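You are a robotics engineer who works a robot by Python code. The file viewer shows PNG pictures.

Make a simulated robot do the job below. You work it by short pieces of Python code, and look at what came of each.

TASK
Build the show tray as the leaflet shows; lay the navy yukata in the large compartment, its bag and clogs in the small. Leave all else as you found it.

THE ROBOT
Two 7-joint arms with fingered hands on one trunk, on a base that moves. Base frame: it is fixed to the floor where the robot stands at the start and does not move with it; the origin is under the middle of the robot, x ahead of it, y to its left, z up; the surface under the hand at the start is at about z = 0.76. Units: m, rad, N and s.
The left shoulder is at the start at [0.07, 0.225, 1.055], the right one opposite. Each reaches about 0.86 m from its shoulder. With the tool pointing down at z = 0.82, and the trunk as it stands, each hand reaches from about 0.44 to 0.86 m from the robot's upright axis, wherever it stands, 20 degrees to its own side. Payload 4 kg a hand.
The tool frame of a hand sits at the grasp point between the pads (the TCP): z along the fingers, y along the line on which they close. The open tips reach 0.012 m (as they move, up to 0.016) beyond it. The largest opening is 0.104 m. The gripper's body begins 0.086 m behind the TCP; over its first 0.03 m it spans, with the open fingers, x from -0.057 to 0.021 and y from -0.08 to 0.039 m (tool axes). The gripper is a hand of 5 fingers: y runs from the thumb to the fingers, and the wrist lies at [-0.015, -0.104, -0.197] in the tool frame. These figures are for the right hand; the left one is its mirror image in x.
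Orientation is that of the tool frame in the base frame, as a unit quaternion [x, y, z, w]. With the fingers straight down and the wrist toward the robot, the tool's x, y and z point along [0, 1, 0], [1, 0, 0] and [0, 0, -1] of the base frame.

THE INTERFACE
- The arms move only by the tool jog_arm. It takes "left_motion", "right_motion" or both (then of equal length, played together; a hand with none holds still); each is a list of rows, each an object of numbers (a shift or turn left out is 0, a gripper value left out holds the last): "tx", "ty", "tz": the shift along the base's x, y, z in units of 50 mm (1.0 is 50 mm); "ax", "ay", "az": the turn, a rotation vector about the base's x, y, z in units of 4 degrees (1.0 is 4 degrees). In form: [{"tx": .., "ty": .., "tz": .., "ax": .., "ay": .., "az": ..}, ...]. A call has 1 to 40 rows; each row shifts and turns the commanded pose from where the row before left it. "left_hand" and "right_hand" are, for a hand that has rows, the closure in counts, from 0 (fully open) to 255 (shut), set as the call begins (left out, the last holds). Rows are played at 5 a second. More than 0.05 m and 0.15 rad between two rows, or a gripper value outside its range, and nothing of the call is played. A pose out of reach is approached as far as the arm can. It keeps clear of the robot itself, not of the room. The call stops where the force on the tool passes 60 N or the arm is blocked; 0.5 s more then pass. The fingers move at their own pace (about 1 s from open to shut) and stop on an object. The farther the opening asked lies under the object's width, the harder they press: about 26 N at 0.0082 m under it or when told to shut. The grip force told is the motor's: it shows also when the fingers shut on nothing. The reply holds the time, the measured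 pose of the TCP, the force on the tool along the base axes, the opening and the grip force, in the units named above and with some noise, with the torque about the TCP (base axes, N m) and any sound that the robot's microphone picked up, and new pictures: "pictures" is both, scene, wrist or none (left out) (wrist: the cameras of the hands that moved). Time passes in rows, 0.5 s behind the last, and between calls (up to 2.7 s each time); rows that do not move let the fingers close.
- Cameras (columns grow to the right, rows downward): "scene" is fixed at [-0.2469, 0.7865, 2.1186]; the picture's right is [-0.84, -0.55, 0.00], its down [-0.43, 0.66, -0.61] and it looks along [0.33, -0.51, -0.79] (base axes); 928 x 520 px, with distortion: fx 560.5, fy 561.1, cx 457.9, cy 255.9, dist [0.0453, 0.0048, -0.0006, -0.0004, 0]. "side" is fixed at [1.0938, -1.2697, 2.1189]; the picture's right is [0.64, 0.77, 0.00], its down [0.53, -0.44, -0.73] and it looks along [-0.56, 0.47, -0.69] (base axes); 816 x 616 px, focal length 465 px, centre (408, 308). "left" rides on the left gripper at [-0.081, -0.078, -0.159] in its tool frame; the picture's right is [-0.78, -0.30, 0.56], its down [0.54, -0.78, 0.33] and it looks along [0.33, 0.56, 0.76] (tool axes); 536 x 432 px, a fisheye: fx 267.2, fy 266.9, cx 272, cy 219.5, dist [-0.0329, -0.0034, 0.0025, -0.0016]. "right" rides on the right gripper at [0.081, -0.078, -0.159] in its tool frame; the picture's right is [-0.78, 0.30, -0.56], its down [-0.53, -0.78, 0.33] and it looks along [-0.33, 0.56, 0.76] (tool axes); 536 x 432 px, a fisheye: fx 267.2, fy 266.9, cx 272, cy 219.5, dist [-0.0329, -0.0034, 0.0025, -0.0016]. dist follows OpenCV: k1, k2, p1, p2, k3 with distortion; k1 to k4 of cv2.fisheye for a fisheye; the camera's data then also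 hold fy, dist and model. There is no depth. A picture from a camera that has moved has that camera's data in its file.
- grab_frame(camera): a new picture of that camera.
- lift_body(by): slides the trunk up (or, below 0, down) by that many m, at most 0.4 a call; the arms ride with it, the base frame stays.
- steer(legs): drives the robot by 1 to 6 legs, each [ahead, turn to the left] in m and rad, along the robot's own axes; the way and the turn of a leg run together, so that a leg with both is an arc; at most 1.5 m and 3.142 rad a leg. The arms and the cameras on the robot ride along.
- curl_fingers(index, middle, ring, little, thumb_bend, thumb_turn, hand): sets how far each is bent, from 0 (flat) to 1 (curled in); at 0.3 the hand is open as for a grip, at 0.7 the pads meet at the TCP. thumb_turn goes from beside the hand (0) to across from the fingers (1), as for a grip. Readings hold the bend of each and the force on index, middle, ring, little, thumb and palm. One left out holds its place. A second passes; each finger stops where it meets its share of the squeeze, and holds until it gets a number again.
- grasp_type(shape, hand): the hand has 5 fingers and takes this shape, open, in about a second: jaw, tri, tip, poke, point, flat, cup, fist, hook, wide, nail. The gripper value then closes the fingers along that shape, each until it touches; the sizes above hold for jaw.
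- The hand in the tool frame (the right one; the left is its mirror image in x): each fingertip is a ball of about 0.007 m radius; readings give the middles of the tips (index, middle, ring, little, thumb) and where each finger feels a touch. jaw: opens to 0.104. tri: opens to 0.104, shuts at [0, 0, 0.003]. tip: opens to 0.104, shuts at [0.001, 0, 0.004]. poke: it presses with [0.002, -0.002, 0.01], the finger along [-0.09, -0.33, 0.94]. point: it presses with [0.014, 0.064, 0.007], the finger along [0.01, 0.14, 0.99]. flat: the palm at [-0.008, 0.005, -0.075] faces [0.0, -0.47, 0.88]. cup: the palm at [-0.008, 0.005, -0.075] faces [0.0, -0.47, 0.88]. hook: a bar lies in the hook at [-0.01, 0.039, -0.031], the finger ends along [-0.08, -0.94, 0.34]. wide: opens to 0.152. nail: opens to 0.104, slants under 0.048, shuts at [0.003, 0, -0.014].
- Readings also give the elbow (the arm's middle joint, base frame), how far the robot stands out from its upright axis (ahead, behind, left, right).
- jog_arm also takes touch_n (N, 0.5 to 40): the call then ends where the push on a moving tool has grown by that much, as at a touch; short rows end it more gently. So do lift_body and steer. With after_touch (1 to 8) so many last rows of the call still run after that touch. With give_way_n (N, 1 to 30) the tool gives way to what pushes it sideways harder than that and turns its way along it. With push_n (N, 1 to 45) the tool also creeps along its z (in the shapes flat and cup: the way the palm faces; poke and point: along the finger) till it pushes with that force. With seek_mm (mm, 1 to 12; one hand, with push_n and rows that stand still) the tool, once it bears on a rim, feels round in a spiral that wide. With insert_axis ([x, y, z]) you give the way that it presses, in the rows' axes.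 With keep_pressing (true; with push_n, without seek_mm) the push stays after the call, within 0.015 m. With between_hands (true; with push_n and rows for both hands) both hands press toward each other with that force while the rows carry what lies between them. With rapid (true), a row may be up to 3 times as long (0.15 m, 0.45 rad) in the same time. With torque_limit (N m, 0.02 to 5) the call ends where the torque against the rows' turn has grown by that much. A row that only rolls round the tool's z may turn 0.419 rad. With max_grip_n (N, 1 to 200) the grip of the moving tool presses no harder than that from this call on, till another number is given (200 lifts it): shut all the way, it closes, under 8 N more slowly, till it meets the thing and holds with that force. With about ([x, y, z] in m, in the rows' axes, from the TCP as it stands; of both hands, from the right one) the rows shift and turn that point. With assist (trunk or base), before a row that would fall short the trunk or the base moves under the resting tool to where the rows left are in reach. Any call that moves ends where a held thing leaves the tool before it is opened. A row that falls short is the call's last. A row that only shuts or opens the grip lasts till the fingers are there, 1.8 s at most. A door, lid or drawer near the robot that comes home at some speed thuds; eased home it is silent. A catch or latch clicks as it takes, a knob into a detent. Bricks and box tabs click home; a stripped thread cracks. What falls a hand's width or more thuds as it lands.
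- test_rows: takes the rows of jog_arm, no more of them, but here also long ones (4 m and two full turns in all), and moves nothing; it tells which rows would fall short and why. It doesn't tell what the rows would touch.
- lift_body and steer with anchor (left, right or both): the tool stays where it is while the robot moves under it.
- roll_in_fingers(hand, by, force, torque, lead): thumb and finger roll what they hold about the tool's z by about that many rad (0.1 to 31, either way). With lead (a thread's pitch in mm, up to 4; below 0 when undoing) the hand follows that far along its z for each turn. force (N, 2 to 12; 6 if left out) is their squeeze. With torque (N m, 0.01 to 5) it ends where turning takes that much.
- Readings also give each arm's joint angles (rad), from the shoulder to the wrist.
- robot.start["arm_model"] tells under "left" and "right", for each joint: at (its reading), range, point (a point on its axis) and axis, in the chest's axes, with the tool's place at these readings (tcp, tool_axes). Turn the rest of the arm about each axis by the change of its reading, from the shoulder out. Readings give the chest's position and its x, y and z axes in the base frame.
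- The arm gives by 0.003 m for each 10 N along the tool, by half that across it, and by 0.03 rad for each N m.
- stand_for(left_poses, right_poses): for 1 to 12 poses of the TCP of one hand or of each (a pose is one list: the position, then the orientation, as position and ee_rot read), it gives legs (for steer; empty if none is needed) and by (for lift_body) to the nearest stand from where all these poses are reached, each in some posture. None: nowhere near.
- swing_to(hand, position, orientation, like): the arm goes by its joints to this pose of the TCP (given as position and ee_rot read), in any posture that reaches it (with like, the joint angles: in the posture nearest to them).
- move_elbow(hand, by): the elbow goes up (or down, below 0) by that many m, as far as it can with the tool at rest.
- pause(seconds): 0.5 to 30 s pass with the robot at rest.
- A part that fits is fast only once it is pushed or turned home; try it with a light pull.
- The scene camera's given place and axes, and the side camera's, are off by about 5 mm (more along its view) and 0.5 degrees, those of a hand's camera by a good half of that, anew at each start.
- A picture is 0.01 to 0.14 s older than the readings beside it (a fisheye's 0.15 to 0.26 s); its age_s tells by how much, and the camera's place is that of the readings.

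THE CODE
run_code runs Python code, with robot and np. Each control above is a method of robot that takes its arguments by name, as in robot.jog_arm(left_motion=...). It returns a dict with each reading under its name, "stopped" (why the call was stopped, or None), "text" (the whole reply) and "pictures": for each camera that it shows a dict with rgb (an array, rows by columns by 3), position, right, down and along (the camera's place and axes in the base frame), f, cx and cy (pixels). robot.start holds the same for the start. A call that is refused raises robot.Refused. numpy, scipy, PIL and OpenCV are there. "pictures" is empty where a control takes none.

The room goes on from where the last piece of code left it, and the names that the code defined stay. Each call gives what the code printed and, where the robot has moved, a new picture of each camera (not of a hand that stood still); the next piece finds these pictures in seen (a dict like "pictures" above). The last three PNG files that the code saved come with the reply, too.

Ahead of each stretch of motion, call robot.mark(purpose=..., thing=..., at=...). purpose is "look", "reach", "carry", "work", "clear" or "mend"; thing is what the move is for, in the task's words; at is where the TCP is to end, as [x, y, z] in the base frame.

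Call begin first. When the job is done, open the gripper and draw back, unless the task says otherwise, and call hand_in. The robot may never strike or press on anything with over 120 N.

Request:
begin()

```text
The code runs in /workdir/runs/start0.
time: 0.0
left_position: [0.3611, 0.4923, 0.9898]
left_ee_rot: [0.708, 0.707, 0.0, 0.001]
left_wrist_force: [0.7, -0.1, -0.5]
left_moment: [0.01, 0.0, 0.05]
left_finger_gap: 0.1036
left_gripper_force: 0.0
left_shape: jaw
left_bend: [0.3, 0.3, 0.3, 0.3, 0.3, 0.97]
left_finger forces: [0.1, 0.0, 0.0, 0.0, 0.0, 0.0]
left_fingertips: [[-0.0061, 0.0583, 0.0027], [0.0112, 0.0587, 0.0036], [0.0282, 0.0598, -0.0002], [0.043, 0.057, -0.0195], [-0.0006, -0.0583, 0.0014]]
left_joint angles: [-0.168, 1.183, 1.007, 2.063, 1.408, -1.827, 0.162]
left_elbow: [0.0608, 0.5381, 0.9458]
right_position: [0.611, 0.0121, 0.9197]
right_ee_rot: [0.707, 0.707, 0.0, 0.0]
right_wrist_force: [-0.3, -0.1, 0.0]
right_moment: [0.02, 0.02, -0.05]
right_finger_gap: 0.1038
right_gripper_force: 0.0
right_shape: jaw
right_bend: [0.3, 0.3, 0.3, 0.3, 0.3, 0.97]
right_finger forces: [0.1, 0.0, 0.0, 0.0, 0.0, 0.0]
right_fingertips: [[0.0059, 0.0579, 0.0027], [-0.0104, 0.0585, 0.0051], [-0.028, 0.059, 0.0], [-0.0429, 0.0564, -0.0191], [-0.0002, -0.0586, 0.0019]]
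right_joint angles: [1.468, 0.222, -1.243, 1.511, 0.838, -1.627, 1.145]
right_elbow: [0.3952, -0.2759, 1.0296]
trunk travel left (down, up): [-0.55, 0.39]
robot x, y, heading: [-0.0009, 0.0004, -0.001]
stands out: [0.687, 0.27, 0.6, 0.35]
chest position: [0.0004, -0.0, 1.0553]
chest axes: [[1.0, 0.0, -0.0001], [0.0, 1.0, -0.0002], [0.0001, 0.0002, 1.0]]
at 0 s; pictures: scene, right, left, side
```

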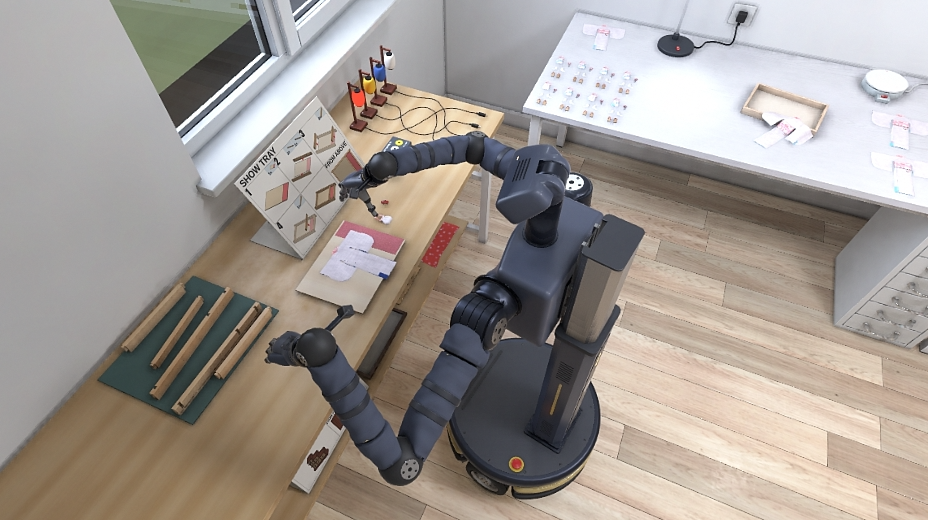

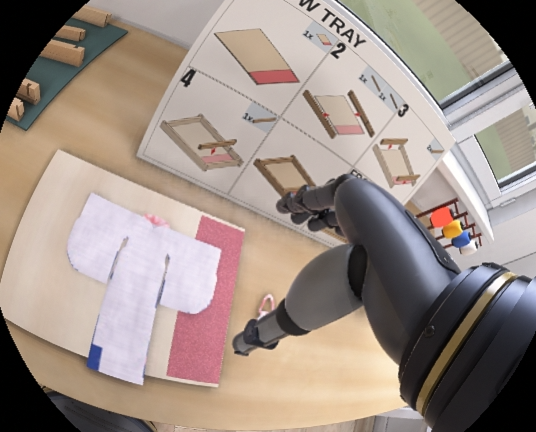

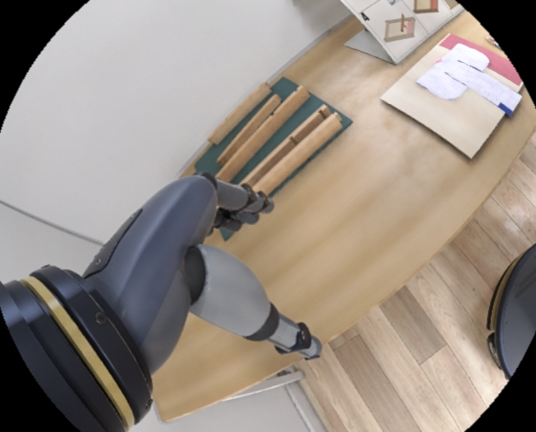

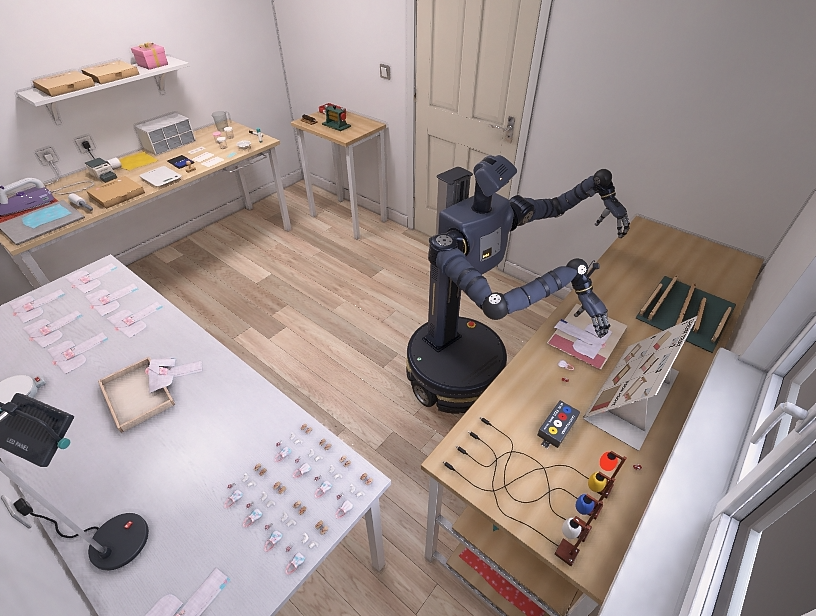

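```python
from PIL import Image
import cv2, os
print(robot.start.keys())
P=robot.start['pictures']
for k,v in P.items():
    print(k,{a:(b if a!='rgb' else b.shape) for a,b in v.items()})
def crop(img,box,s,name):
    im=Image.fromarray(img).crop(box)
    im=im.resize((int(im.width*s),int(im.height*s)),Image.LANCZOS)
    im.save(name)
crop(P['scene']['rgb'],(220,80,420,320),5,'a.png')
crop(P['right']['rgb'],(130,0,460,260),4,'b.png')
crop(P['scene']['rgb'],(80,250,300,440),5,'c.png')
print(robot.start['arm_model'])
print(os.getcwd(), os.listdir('.'))
```

```text
dict_keys(['stopped', 'text', 'time', 'left_position', 'left_ee_rot', 'left_wrist_force', 'left_moment', 'left_finger_gap', 'left_gripper_force', 'left_shape', 'left_bend', 'left_finger forces', 'left_fingertips', 'left_joint angles', 'left_elbow', 'right_position', 'right_ee_rot', 'right_wrist_force', 'right_moment', 'right_finger_gap', 'right_gripper_force', 'right_shape', 'right_bend', 'right_finger forces', 'right_fingertips', 'right_joint angles', 'right_elbow', 'trunk travel left (down, up)', 'robot x, y, heading', 'stands out', 'chest position', 'chest axes', 'pictures', 'arm_model'])
scene {'position': array([-0.2469,  0.7865,  2.1186]), 'right': array([-0.8375, -0.5464,  0.    ]), 'down': array([-0.4321,  0.6623, -0.6122]), 'along': array([ 0.3345, -0.5127, -0.7907]), 'f': 560.5, 'cx': 457.9, 'cy': 255.9, 'fy': 561.1, 'dist': array([ 0.0453,  0.0048, -0.0006, -0.0004,  0.    ]), 'model': 'radial', 'age_s': 0.088, 'rgb': (520, 928, 3)}
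right {'position': array([0.5333, 0.0937, 1.0781]), 'right': array([ 0.2959, -0.7757,  0.5574]), 'down': array([-0.7768, -0.5351, -0.3322]), 'along': array([ 0.5559, -0.3346, -0.7609]), 'f': 267.2, 'cx': 272.0, 'cy': 219.5, 'fy': 266.9, 'dist': array([-0.0329, -0.0034,  0.0025, -0.0016]), 'model': 'fisheye', 'age_s': 0.214, 'rgb': (432, 536, 3)}
left {'position': array([0.2822, 0.4105, 1.1485]), 'right': array([-0.2953, -0.7772, -0.5557]), 'down': array([-0.7772,  0.5336, -0.3334]), 'along': array([ 0.5556,  0.3334, -0.7616]), 'f': 267.2, 'cx': 272.0, 'cy': 219.5, 'fy': 266.9, 'dist': array([-0.0329, -0.0034,  0.0025, -0.0016]), 'model': 'fisheye', 'age_s': 0.191, 'rgb': (432, 536, 3)}
side {'position': array([ 1.0938, -1.2697,  2.1189]), 'right': array([0.6431, 0.7658, 0.    ]), 'down': array([ 0.5264, -0.442 , -0.7263]), 'along': array([-0.5562,  0.4671, -0.6874]), 'f': 465.3, 'cx': 408.0, 'cy': 308.0, 'age_s': 0.052, 'rgb': (616, 816, 3)}
{'left': {'at': [-0.16825, 1.18368, 1.00775, 2.06368, 1.40813, -1.82788, 0.16301], 'range': [[-1.15192, 2.96706], [-0.40143, 2.56563], [-2.56563, 2.56563], [0.03491, 2.51327], [-2.86234, 2.86234], [-2.00713, 2.00713], [-3.00197, 3.00197]], 'point': [[0.0698, 0.1548, 0.0001], [0.0698, 0.2248, 0.0001], [0.0636, 0.3165, -0.0367], [0.0621, 0.5368, -0.109], [0.1277, 0.5405, -0.032], [0.256, 0.5074, 0.1319], [0.2891, 0.5074, 0.088]], 'axis': [[0.0, -1.0, -0.0002], [0.9859, 0.0, -0.1674], [0.0632, -0.9261, 0.372], [0.751, -0.2014, -0.6289], [-0.609, 0.157, -0.7775], [-0.1303, -0.9867, -0.0972], [-0.6019, 0.0008, 0.7986]], 'slides': [False, False, False, False, False, False, False], 'tcp': [0.3605, 0.4923, -0.0653], 'tool_axes': [[0.0007, 1.0, -0.0005], [1.0, -0.0007, 0.0001], [0.0001, -0.0005, -1.0]]}, 'right': {'at': [1.46782, 0.22148, -1.24285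, 1.51233, 0.83758, -1.62682, 1.14494], 'range': [[-1.15192, 2.96706], [-0.40143, 2.56563], [-2.56563, 2.56563], [0.03491, 2.51327], [-2.86234, 2.86234], [-2.00713, 2.00713], [-3.00197, 3.00197]], 'point': [[0.0698, -0.1552, 0.0], [0.0698, -0.2252, 0.0], [0.1659, -0.247, -0.0099], [0.3949, -0.2792, -0.027], [0.4434, -0.1945, -0.0003], [0.5058, -0.0029, 0.0614], [0.5389, -0.0029, 0.0175]], 'axis': [[0.0, -1.0, -0.0002], [-0.1026, 0.0002, -0.9947], [0.9704, -0.2196, -0.1002], [0.0268, -0.3144, 0.9489], [0.2963, 0.9091, 0.2929], [0.7273, -0.4135, 0.5478], [0.6015, -0.0003, -0.7989]], 'slides': [False, False, False, False, False, False, False], 'tcp': [0.6102, 0.0121, -0.1359], 'tool_axes': [[0.0005, 1.0, 0.0], [1.0, -0.0005, -0.0004], [-0.0004, 0.0, -1.0]]}}
/workdir/runs/start0 ['now.json', '.link', '.new', 'a.png', '.mark', 'c.png', '.shown', 'printed.txt', 'pics', 'b.png']
at 0 s; pictures: a.png, b.png, c.png
```

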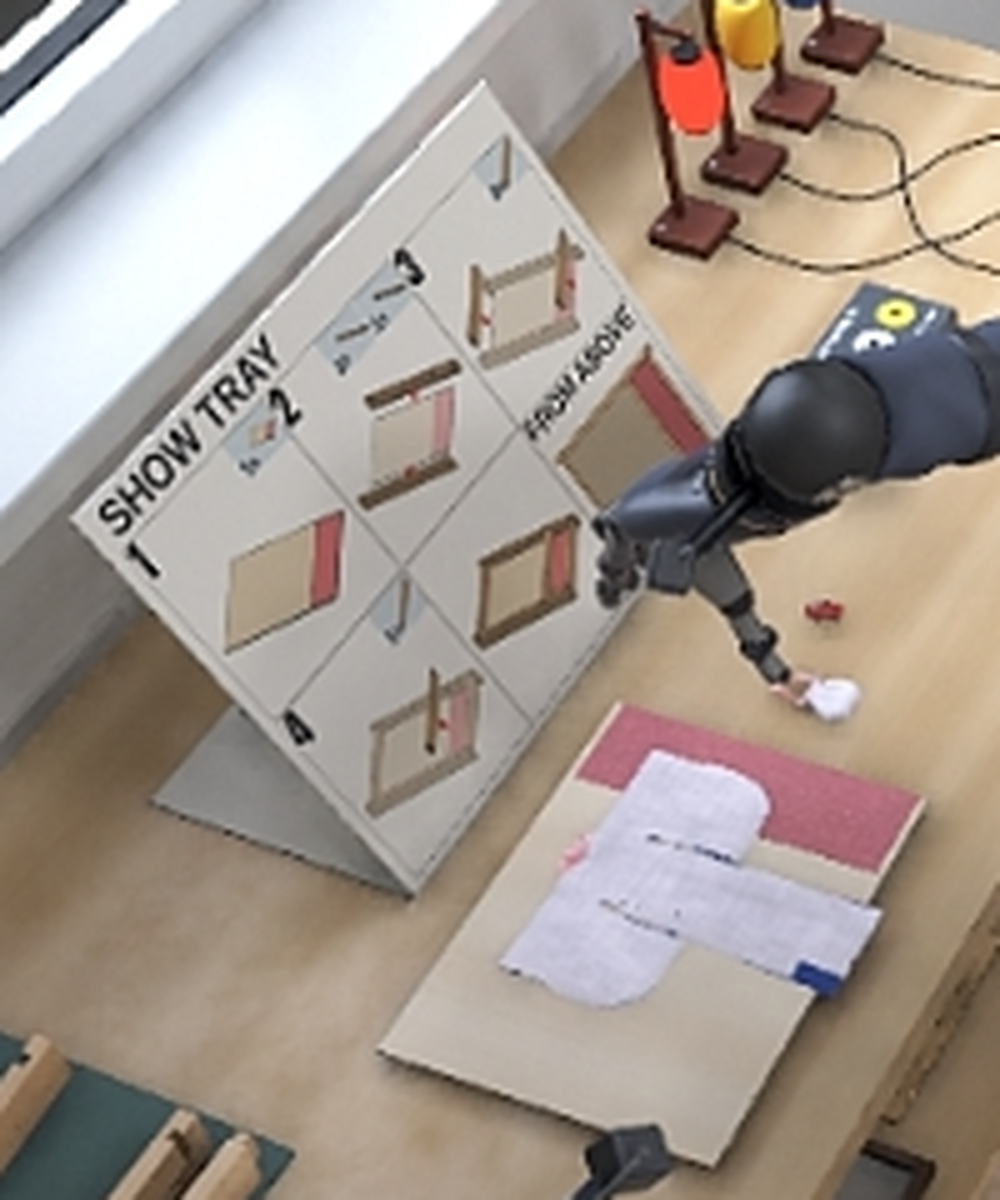

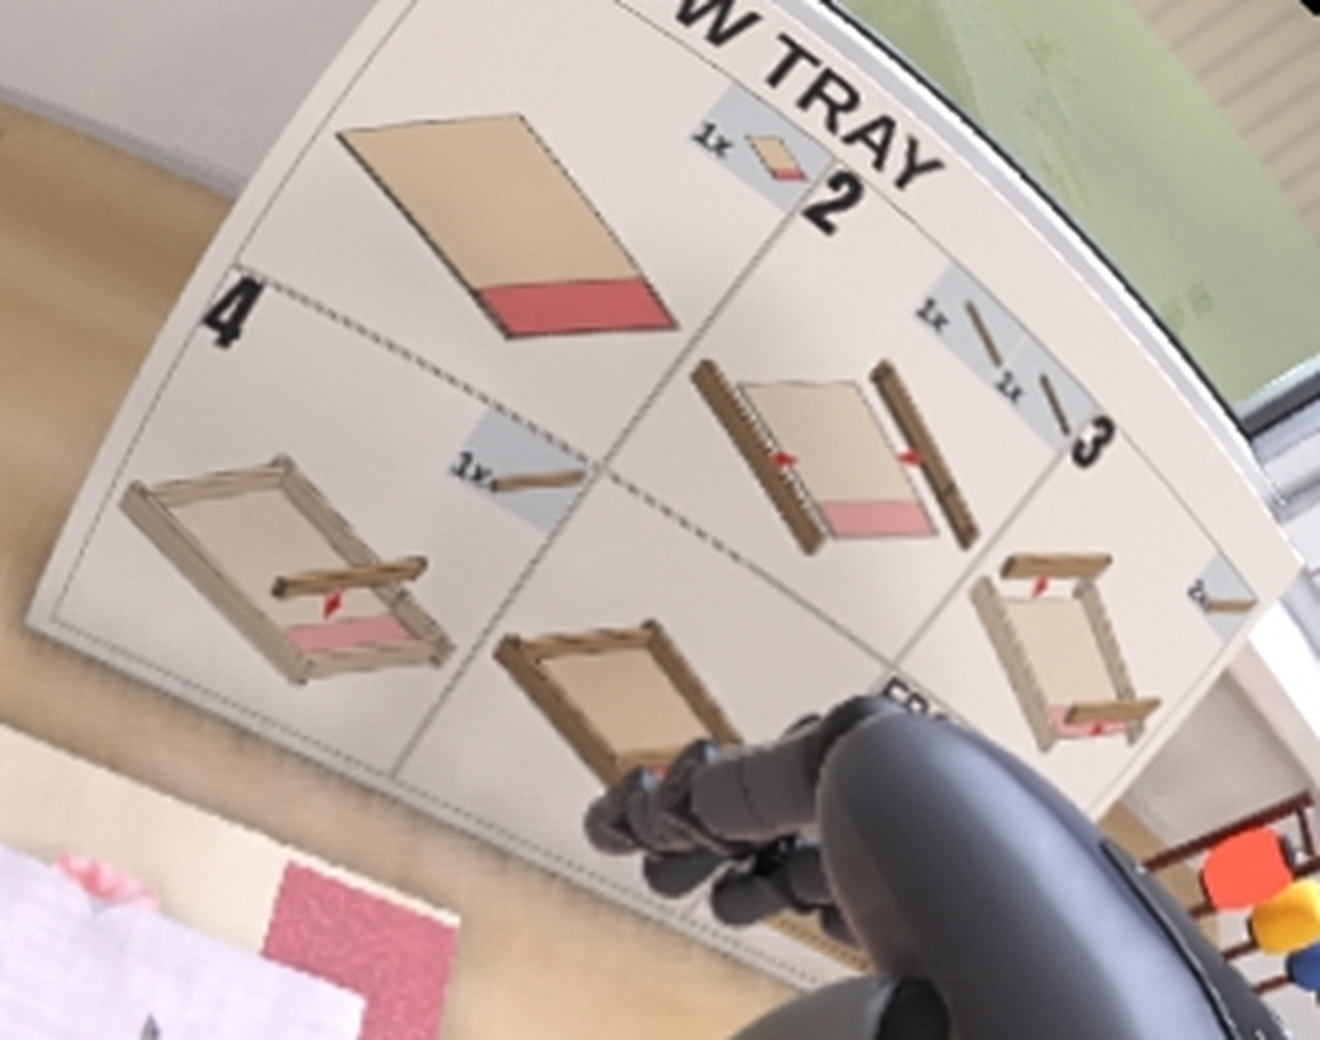

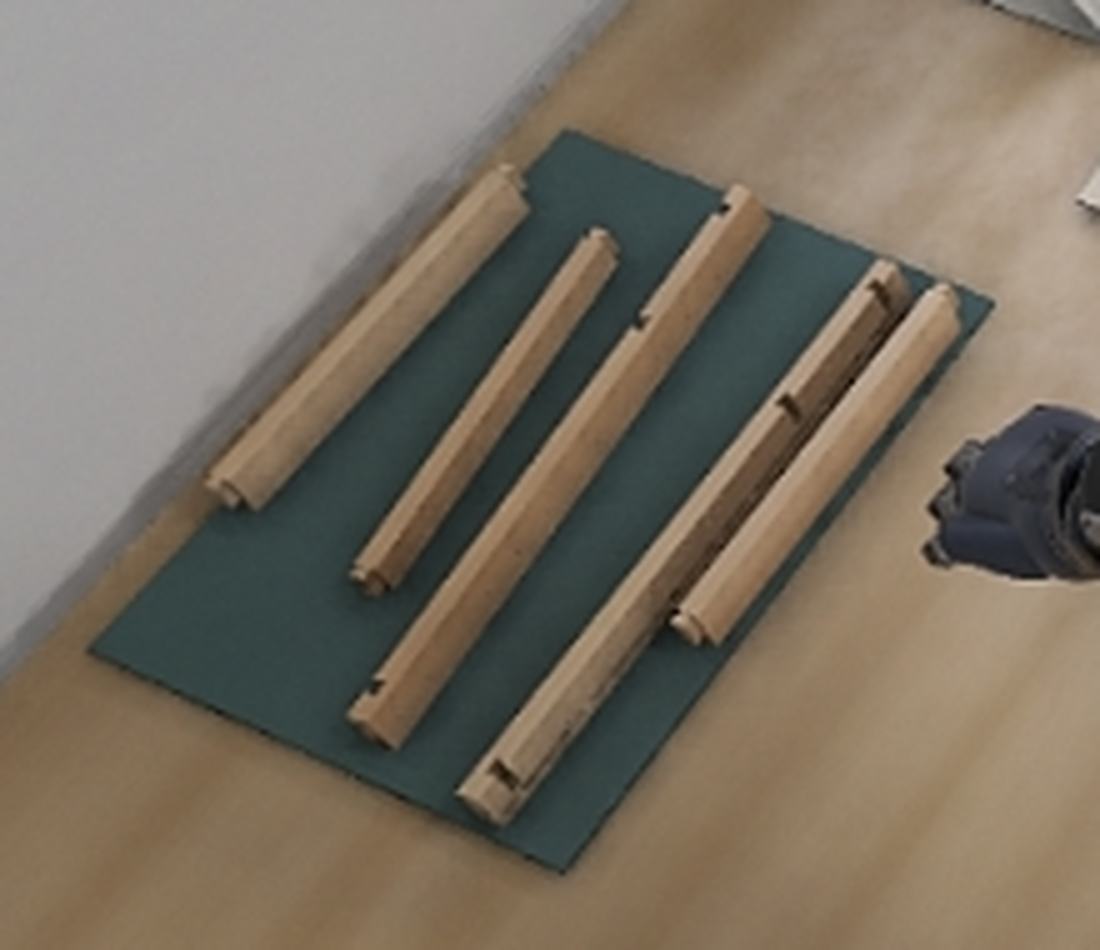

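```python
lib = r'''
import numpy as np, cv2
from PIL import Image, ImageDraw
from scipy.spatial.transform import Rotation as Rot
def camR(c):
    R=np.array([c['right'],c['down'],c['along']],float)
    u,s,vt=np.linalg.svd(R); return u@vt
def proj(c,X):
    X=np.asarray(X,float); sh=X.shape[:-1]
    p=(X.reshape(-1,3)-np.asarray(c['position']))@camR(c).T
    m=c.get('model'); fx=c['f']; fy=c.get('fy',fx)
    if m=='fisheye':
        r=np.hypot(p[:,0],p[:,1])+1e-12; th=np.arctan2(r,p[:,2]); k=c['dist']
        td=th*(1+k[0]*th**2+k[1]*th**4+k[2]*th**6+k[3]*th**8)
        x=p[:,0]/r*td; y=p[:,1]/r*td
    else:
        x=p[:,0]/p[:,2]; y=p[:,1]/p[:,2]
        if m=='radial':
            k1,k2,p1,p2,k3=c['dist']; r2=x*x+y*y; g=1+k1*r2+k2*r2**2+k3*r2**3
            x,y=x*g+2*p1*x*y+p2*(r2+2*x*x), y*g+p1*(r2+2*y*y)+2*p2*x*y
    return np.stack([fx*x+c['cx'],fy*y+c['cy']],-1).reshape(sh+(2,))
def ray(c,uv):
    uv=np.asarray(uv,float).reshape(-1,2); fx=c['f']; fy=c.get('fy',fx); m=c.get('model')
    x=(uv[:,0]-c['cx'])/fx; y=(uv[:,1]-c['cy'])/fy
    if m=='fisheye':
        td=np.hypot(x,y)+1e-12; th=td.copy(); k=c['dist']
        for i in range(30): th=td/(1+k[0]*th**2+k[1]*th**4+k[2]*th**6+k[3]*th**8)
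        d=np.stack([x/td*np.sin(th),y/td*np.sin(th),np.cos(th)],-1)
    else:
        if m=='radial':
            k1,k2,p1,p2,k3=c['dist']; x0,y0=x.copy(),y.copy()
            for i in range(30):
                r2=x*x+y*y; g=1+k1*r2+k2*r2**2+k3*r2**3
                x,y=(x0-(2*p1*x*y+p2*(r2+2*x*x)))/g,(y0-(p1*(r2+2*y*y)+2*p2*x*y))/g
        d=np.stack([x,y,np.ones_like(x)],-1)
    d=d@camR(c); return d/np.linalg.norm(d,axis=1,keepdims=True)
def onz(c,uv,z):
    d=ray(c,uv); o=np.asarray(c['position']); t=(z-o[2])/d[:,2]
    r=o+d*t[:,None]; return r[0] if len(r)==1 else r
def tri(obs):
    A=np.zeros((3,3)); b=np.zeros(3)
    for c,uv in obs:
        d=ray(c,uv)[0]; M=np.eye(3)-np.outer(d,d); A+=M; b+=M@np.asarray(c['position'])
    X=np.linalg.solve(A,b)
    return X,[np.round(proj(c,X)-np.asarray(uv),1) for c,uv in obs]
def warp(c,X):
    uv=proj(c,X).astype(np.float32)
    return cv2.remap(np.ascontiguousarray(c['rgb']),uv[...,0],uv[...,1],cv2.INTER_CUBIC)
def ortho(c,x0,x1,y0,y1,z,ppm=2000,name=None,grid=0.05,gain=1.0):
    # picture: up=+x, left=+y
    xs=x1-np.arange(int((x1-x0)*ppm))/ppm; ys=y1-np.arange(int((y1-y0)*ppm))/ppm
    X=np.stack(list(np.meshgrid(xs,ys,indexing='ij'))+[np.full((len(xs),len(ys)),z)],-1)
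    a=warp(c,X)
    if gain!=1: a=np.clip(a*gain,0,255).astype(np.uint8)
    im=Image.fromarray(a)
    if grid:
        d=ImageDraw.Draw(im)
        gx=np.arange(np.ceil(x0/grid-1e-6),np.floor(x1/grid+1e-6)+1)*grid; gy=np.arange(np.ceil(y0/grid-1e-6),np.floor(y1/grid+1e-6)+1)*grid
        for x in gx:
            d.text((2,(x1-x)*ppm-5),'%.3f'%x,fill=(255,255,0))
            for y in gy:
                u,v=(y1-y)*ppm,(x1-x)*ppm
                d.line([u-3,v,u+3,v],fill=(0,255,255)); d.line([u,v-3,u,v+3],fill=(0,255,255))
        for y in gy: d.text(((y1-y)*ppm-12,2),'%.3f'%y,fill=(255,255,0))
    if name: im.save(name)
    return im
def crop(img,box,s,name=None,ticks=0,gain=1.0):
    if isinstance(img,dict): img=img['rgb']
    if gain!=1: img=np.clip(img*gain,0,255).astype(np.uint8)
    im=Image.fromarray(img).crop(box)
    im=im.resize((int(im.width*s),int(im.height*s)),Image.BICUBIC)
    if ticks:
        d=ImageDraw.Draw(im)
        for u in range(-(-box[0]//ticks)*ticks,box[2],ticks):
            x=(u-box[0]+.5)*s; d.line([x,0,x,6],fill=(255,255,0)); d.text((x-8,8),str(u),fill=(255,255,0))
        for v in range(-(-box[1]//ticks)*ticks,box[3],ticks):
            y=(v-box[1]+.5)*s; d.line([0,y,6,y],fill=(255,255,0)); d.text((8,y-5),str(v),fill=(255,255,0))
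    if name: im.save(name)
    return im
def avg(robot,cam,n=6):
    fs=[robot.grab_frame(camera=cam)['pictures'][cam] for i in range(n)]
    c=dict(fs[-1]); c['rgb']=np.mean([f['rgb'].astype(float) for f in fs],0).round().astype(np.uint8)
    for k in ('position','right','down','along'): c[k]=np.mean([f[k] for f in fs],0)
    return c
'''
open('lib.py','w').write(lib); exec(lib)
np.set_printoptions(precision=4,suppress=True,linewidth=160)
S0={k:avg(robot,k,6) for k in ['scene','side','left','right']}
ortho(S0['scene'],0.3,1.0,-0.4,0.9,0.76,1100,'a.png')
ortho(S0['side'],0.3,1.0,-0.4,0.9,0.76,1100,'b.png')
ortho(S0['left'],0.3,1.0,-0.4,0.9,0.76,1100,'c.png')
```

```text
at 0 s; pictures: a.png, b.png, c.png
```

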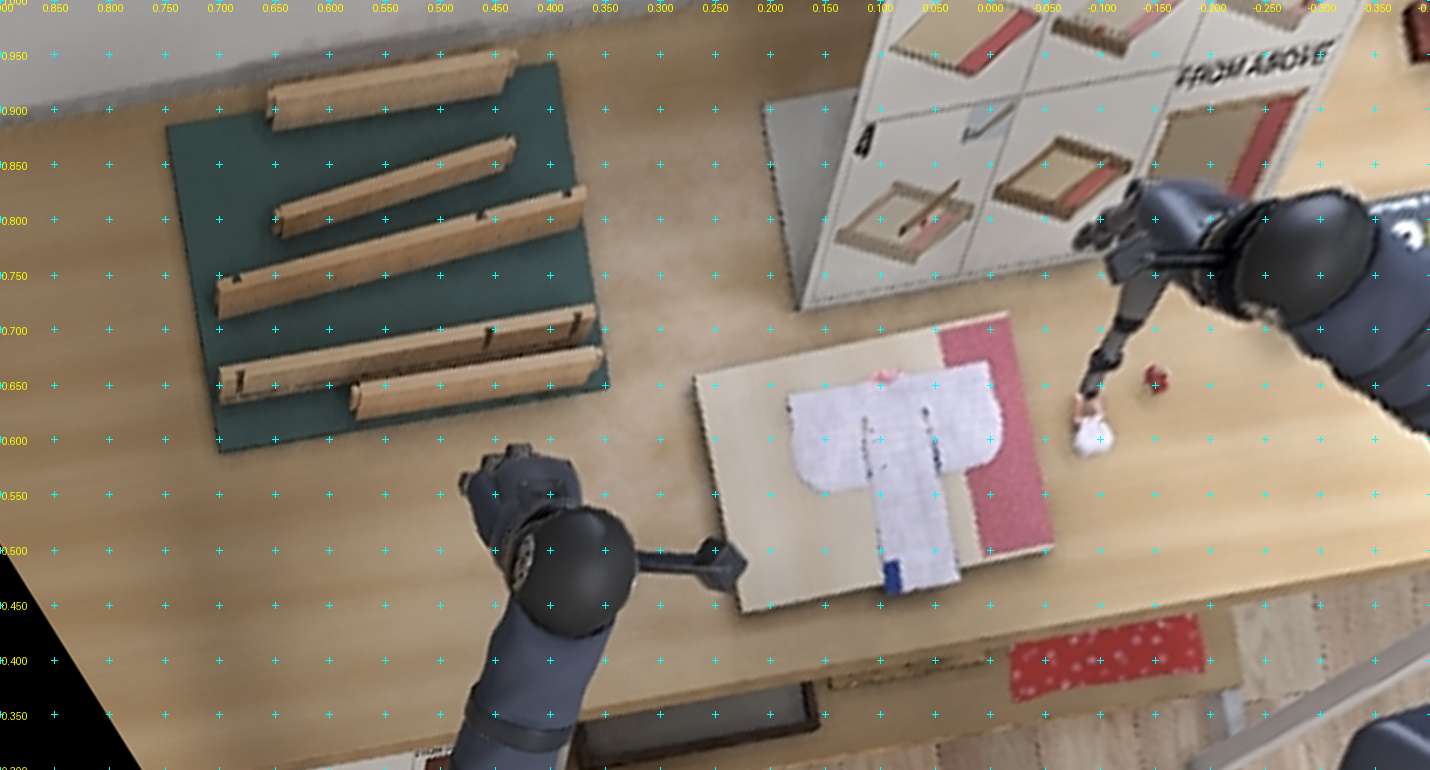

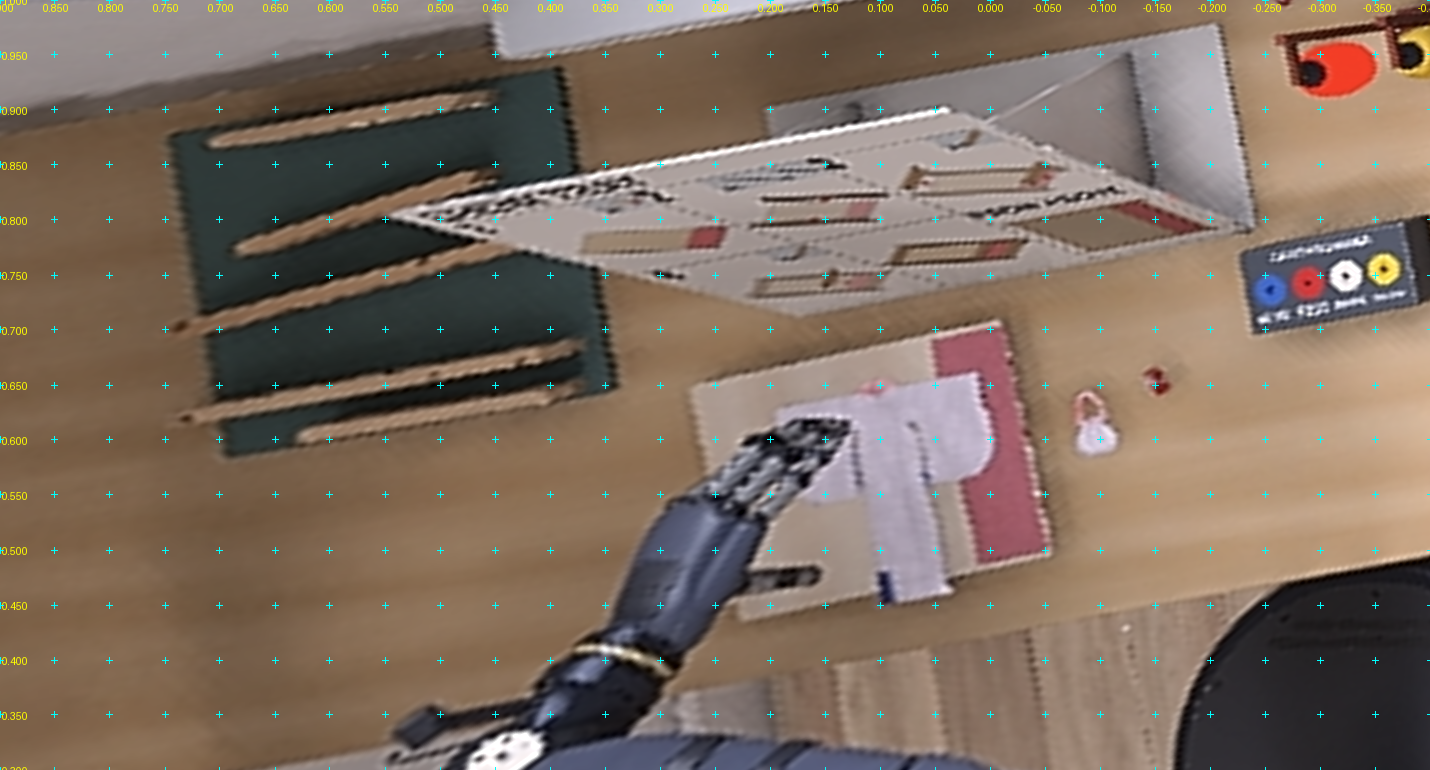

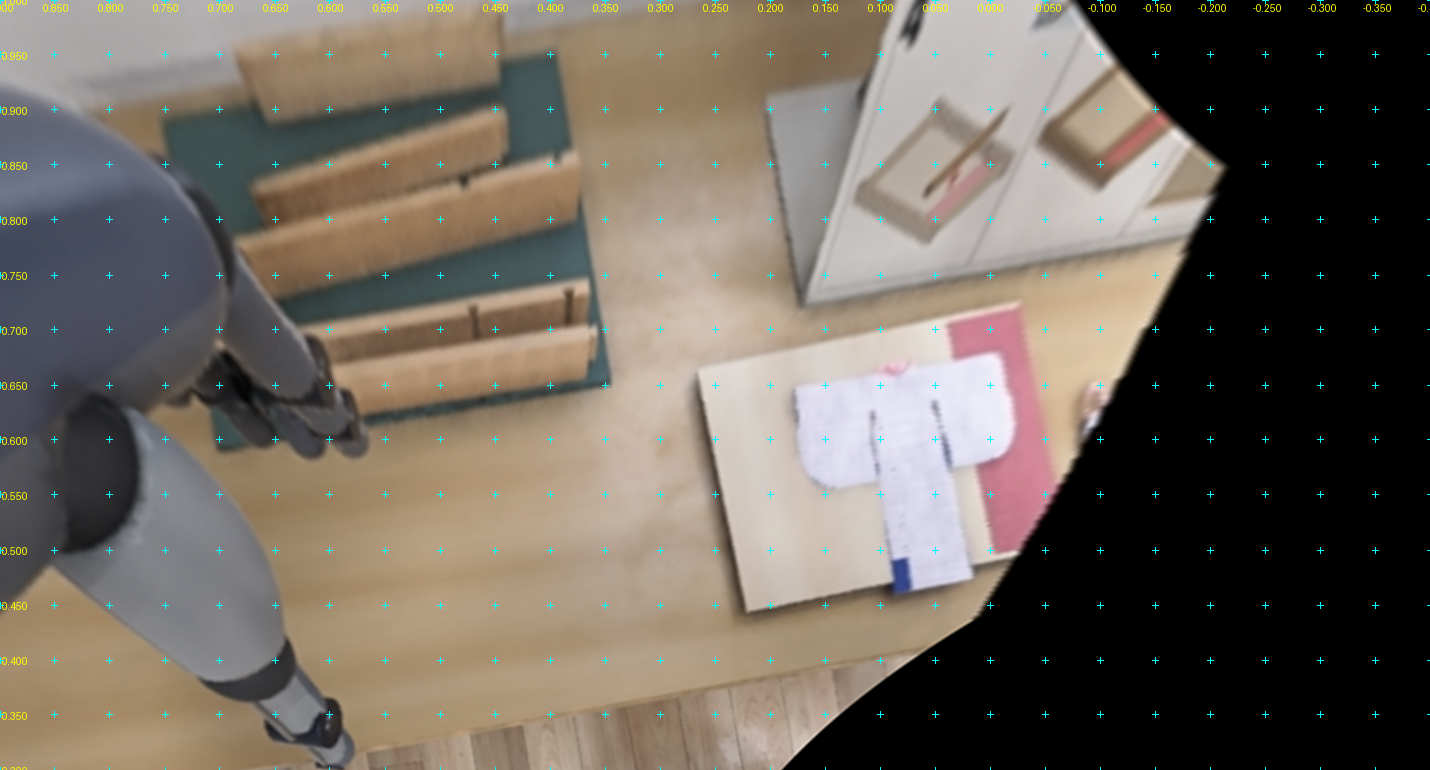

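```python
crop(S0['scene'],(510,0,928,220),3.6,'a.png',gain=0.85)
crop(S0['side'],(0,240,400,616),3.5,'b.png')
crop(S0['right'],(0,130,300,410),4.5,'c.png')
```

```text
at 0 s; pictures: a.png, b.png, c.png
```

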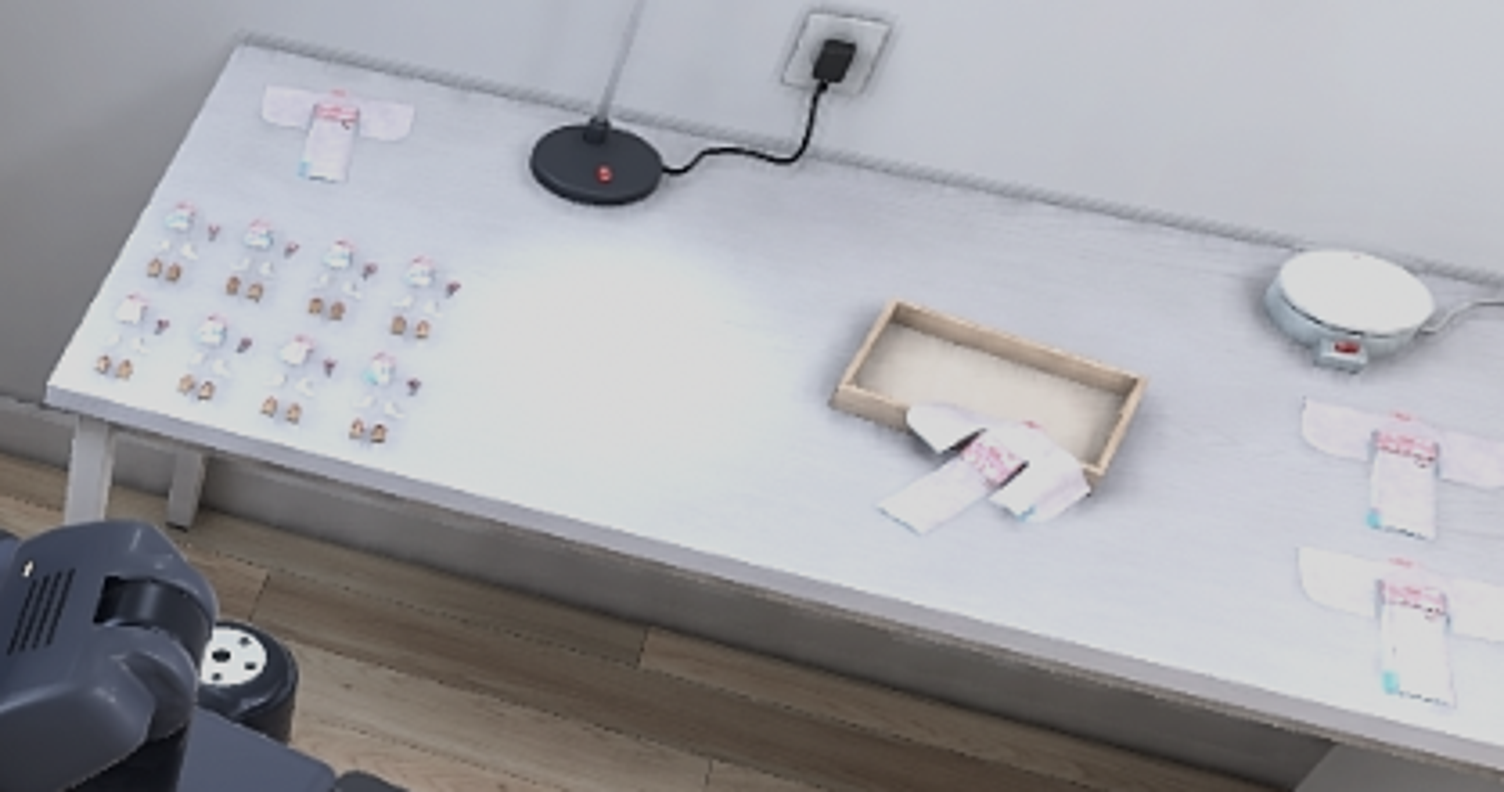

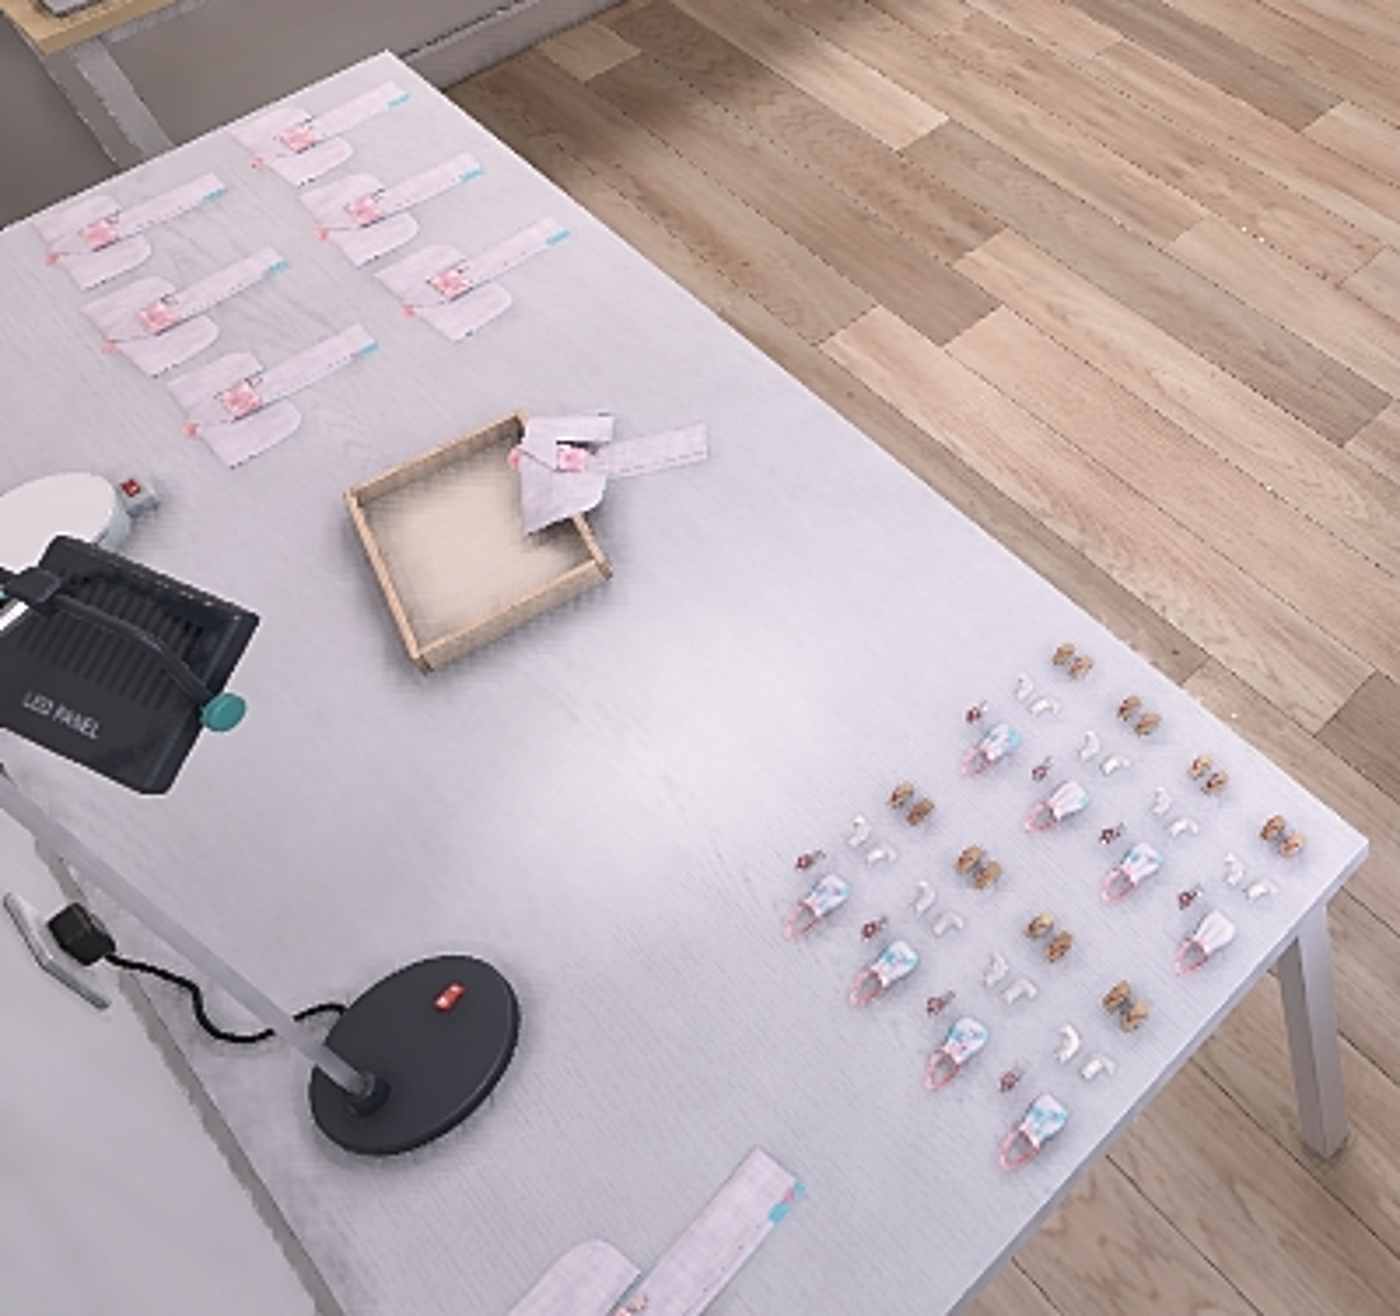

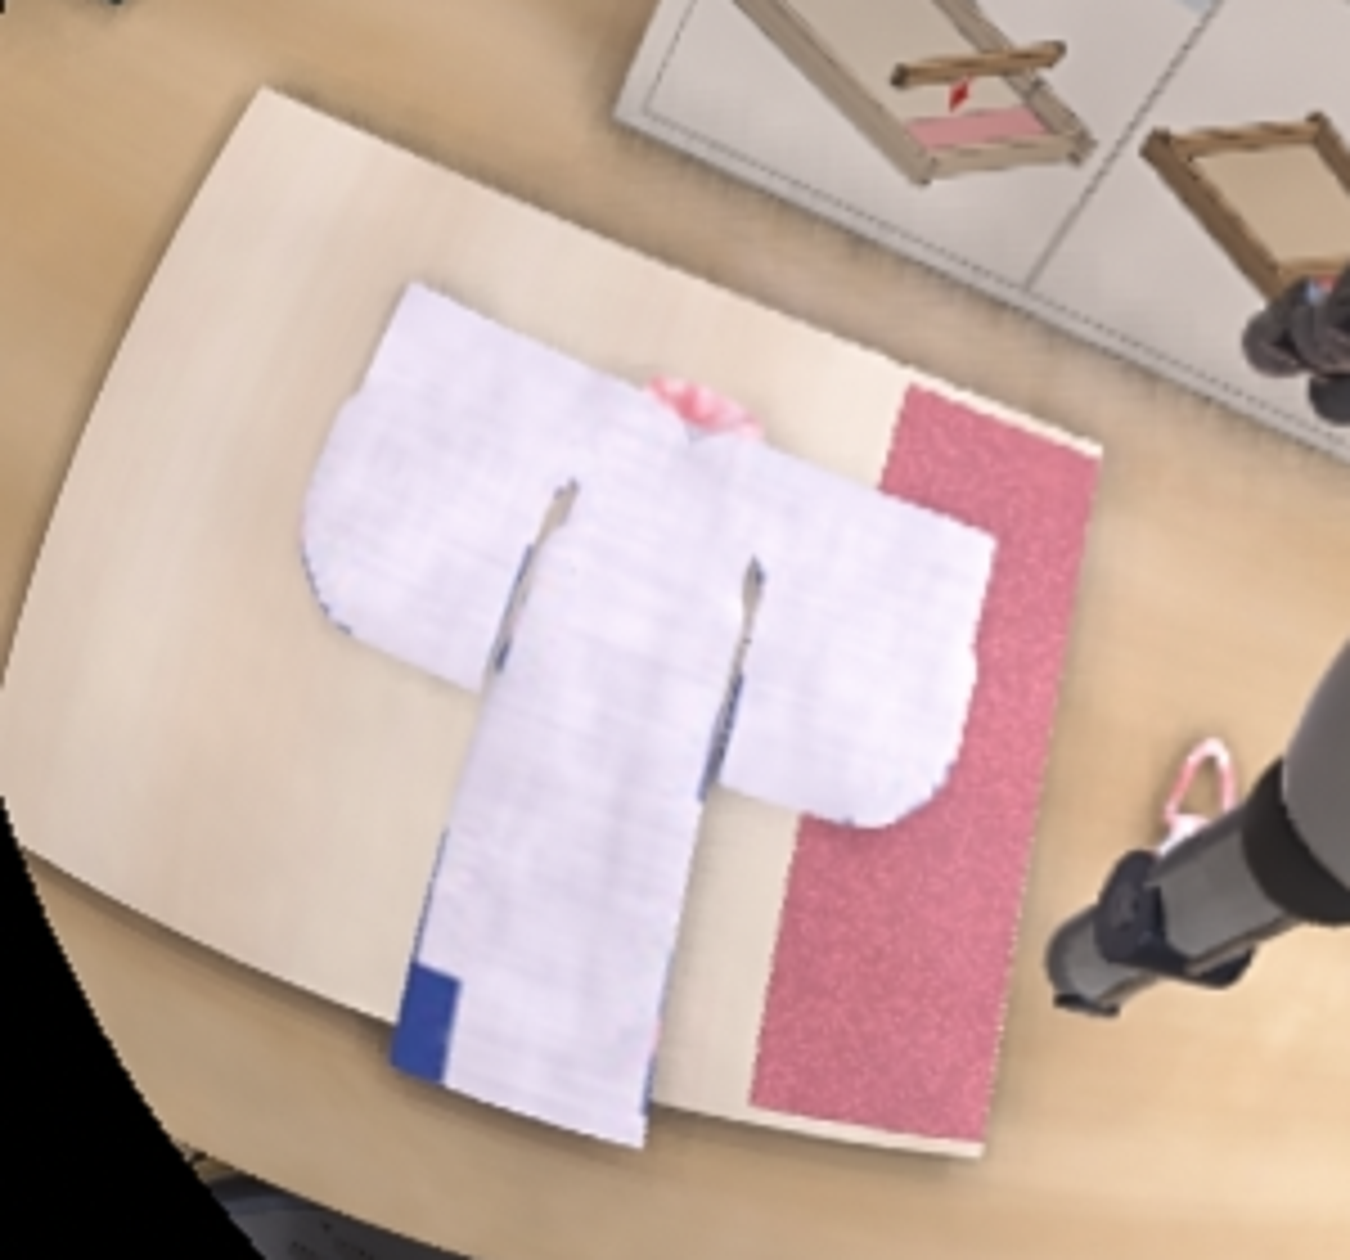

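```python
S0['scene']=avg(robot,'scene',16); S0['side']=avg(robot,'side',16)
crop(S0['scene'],(360,180,420,240),16,'a.png',ticks=10)
crop(S0['side'],(530,340,670,500),8,'b.png',ticks=10)
crop(S0['side'],(270,90,410,160),10,'c.png',ticks=10)
```

```text
at 0 s; pictures: a.png, b.png, c.png
```

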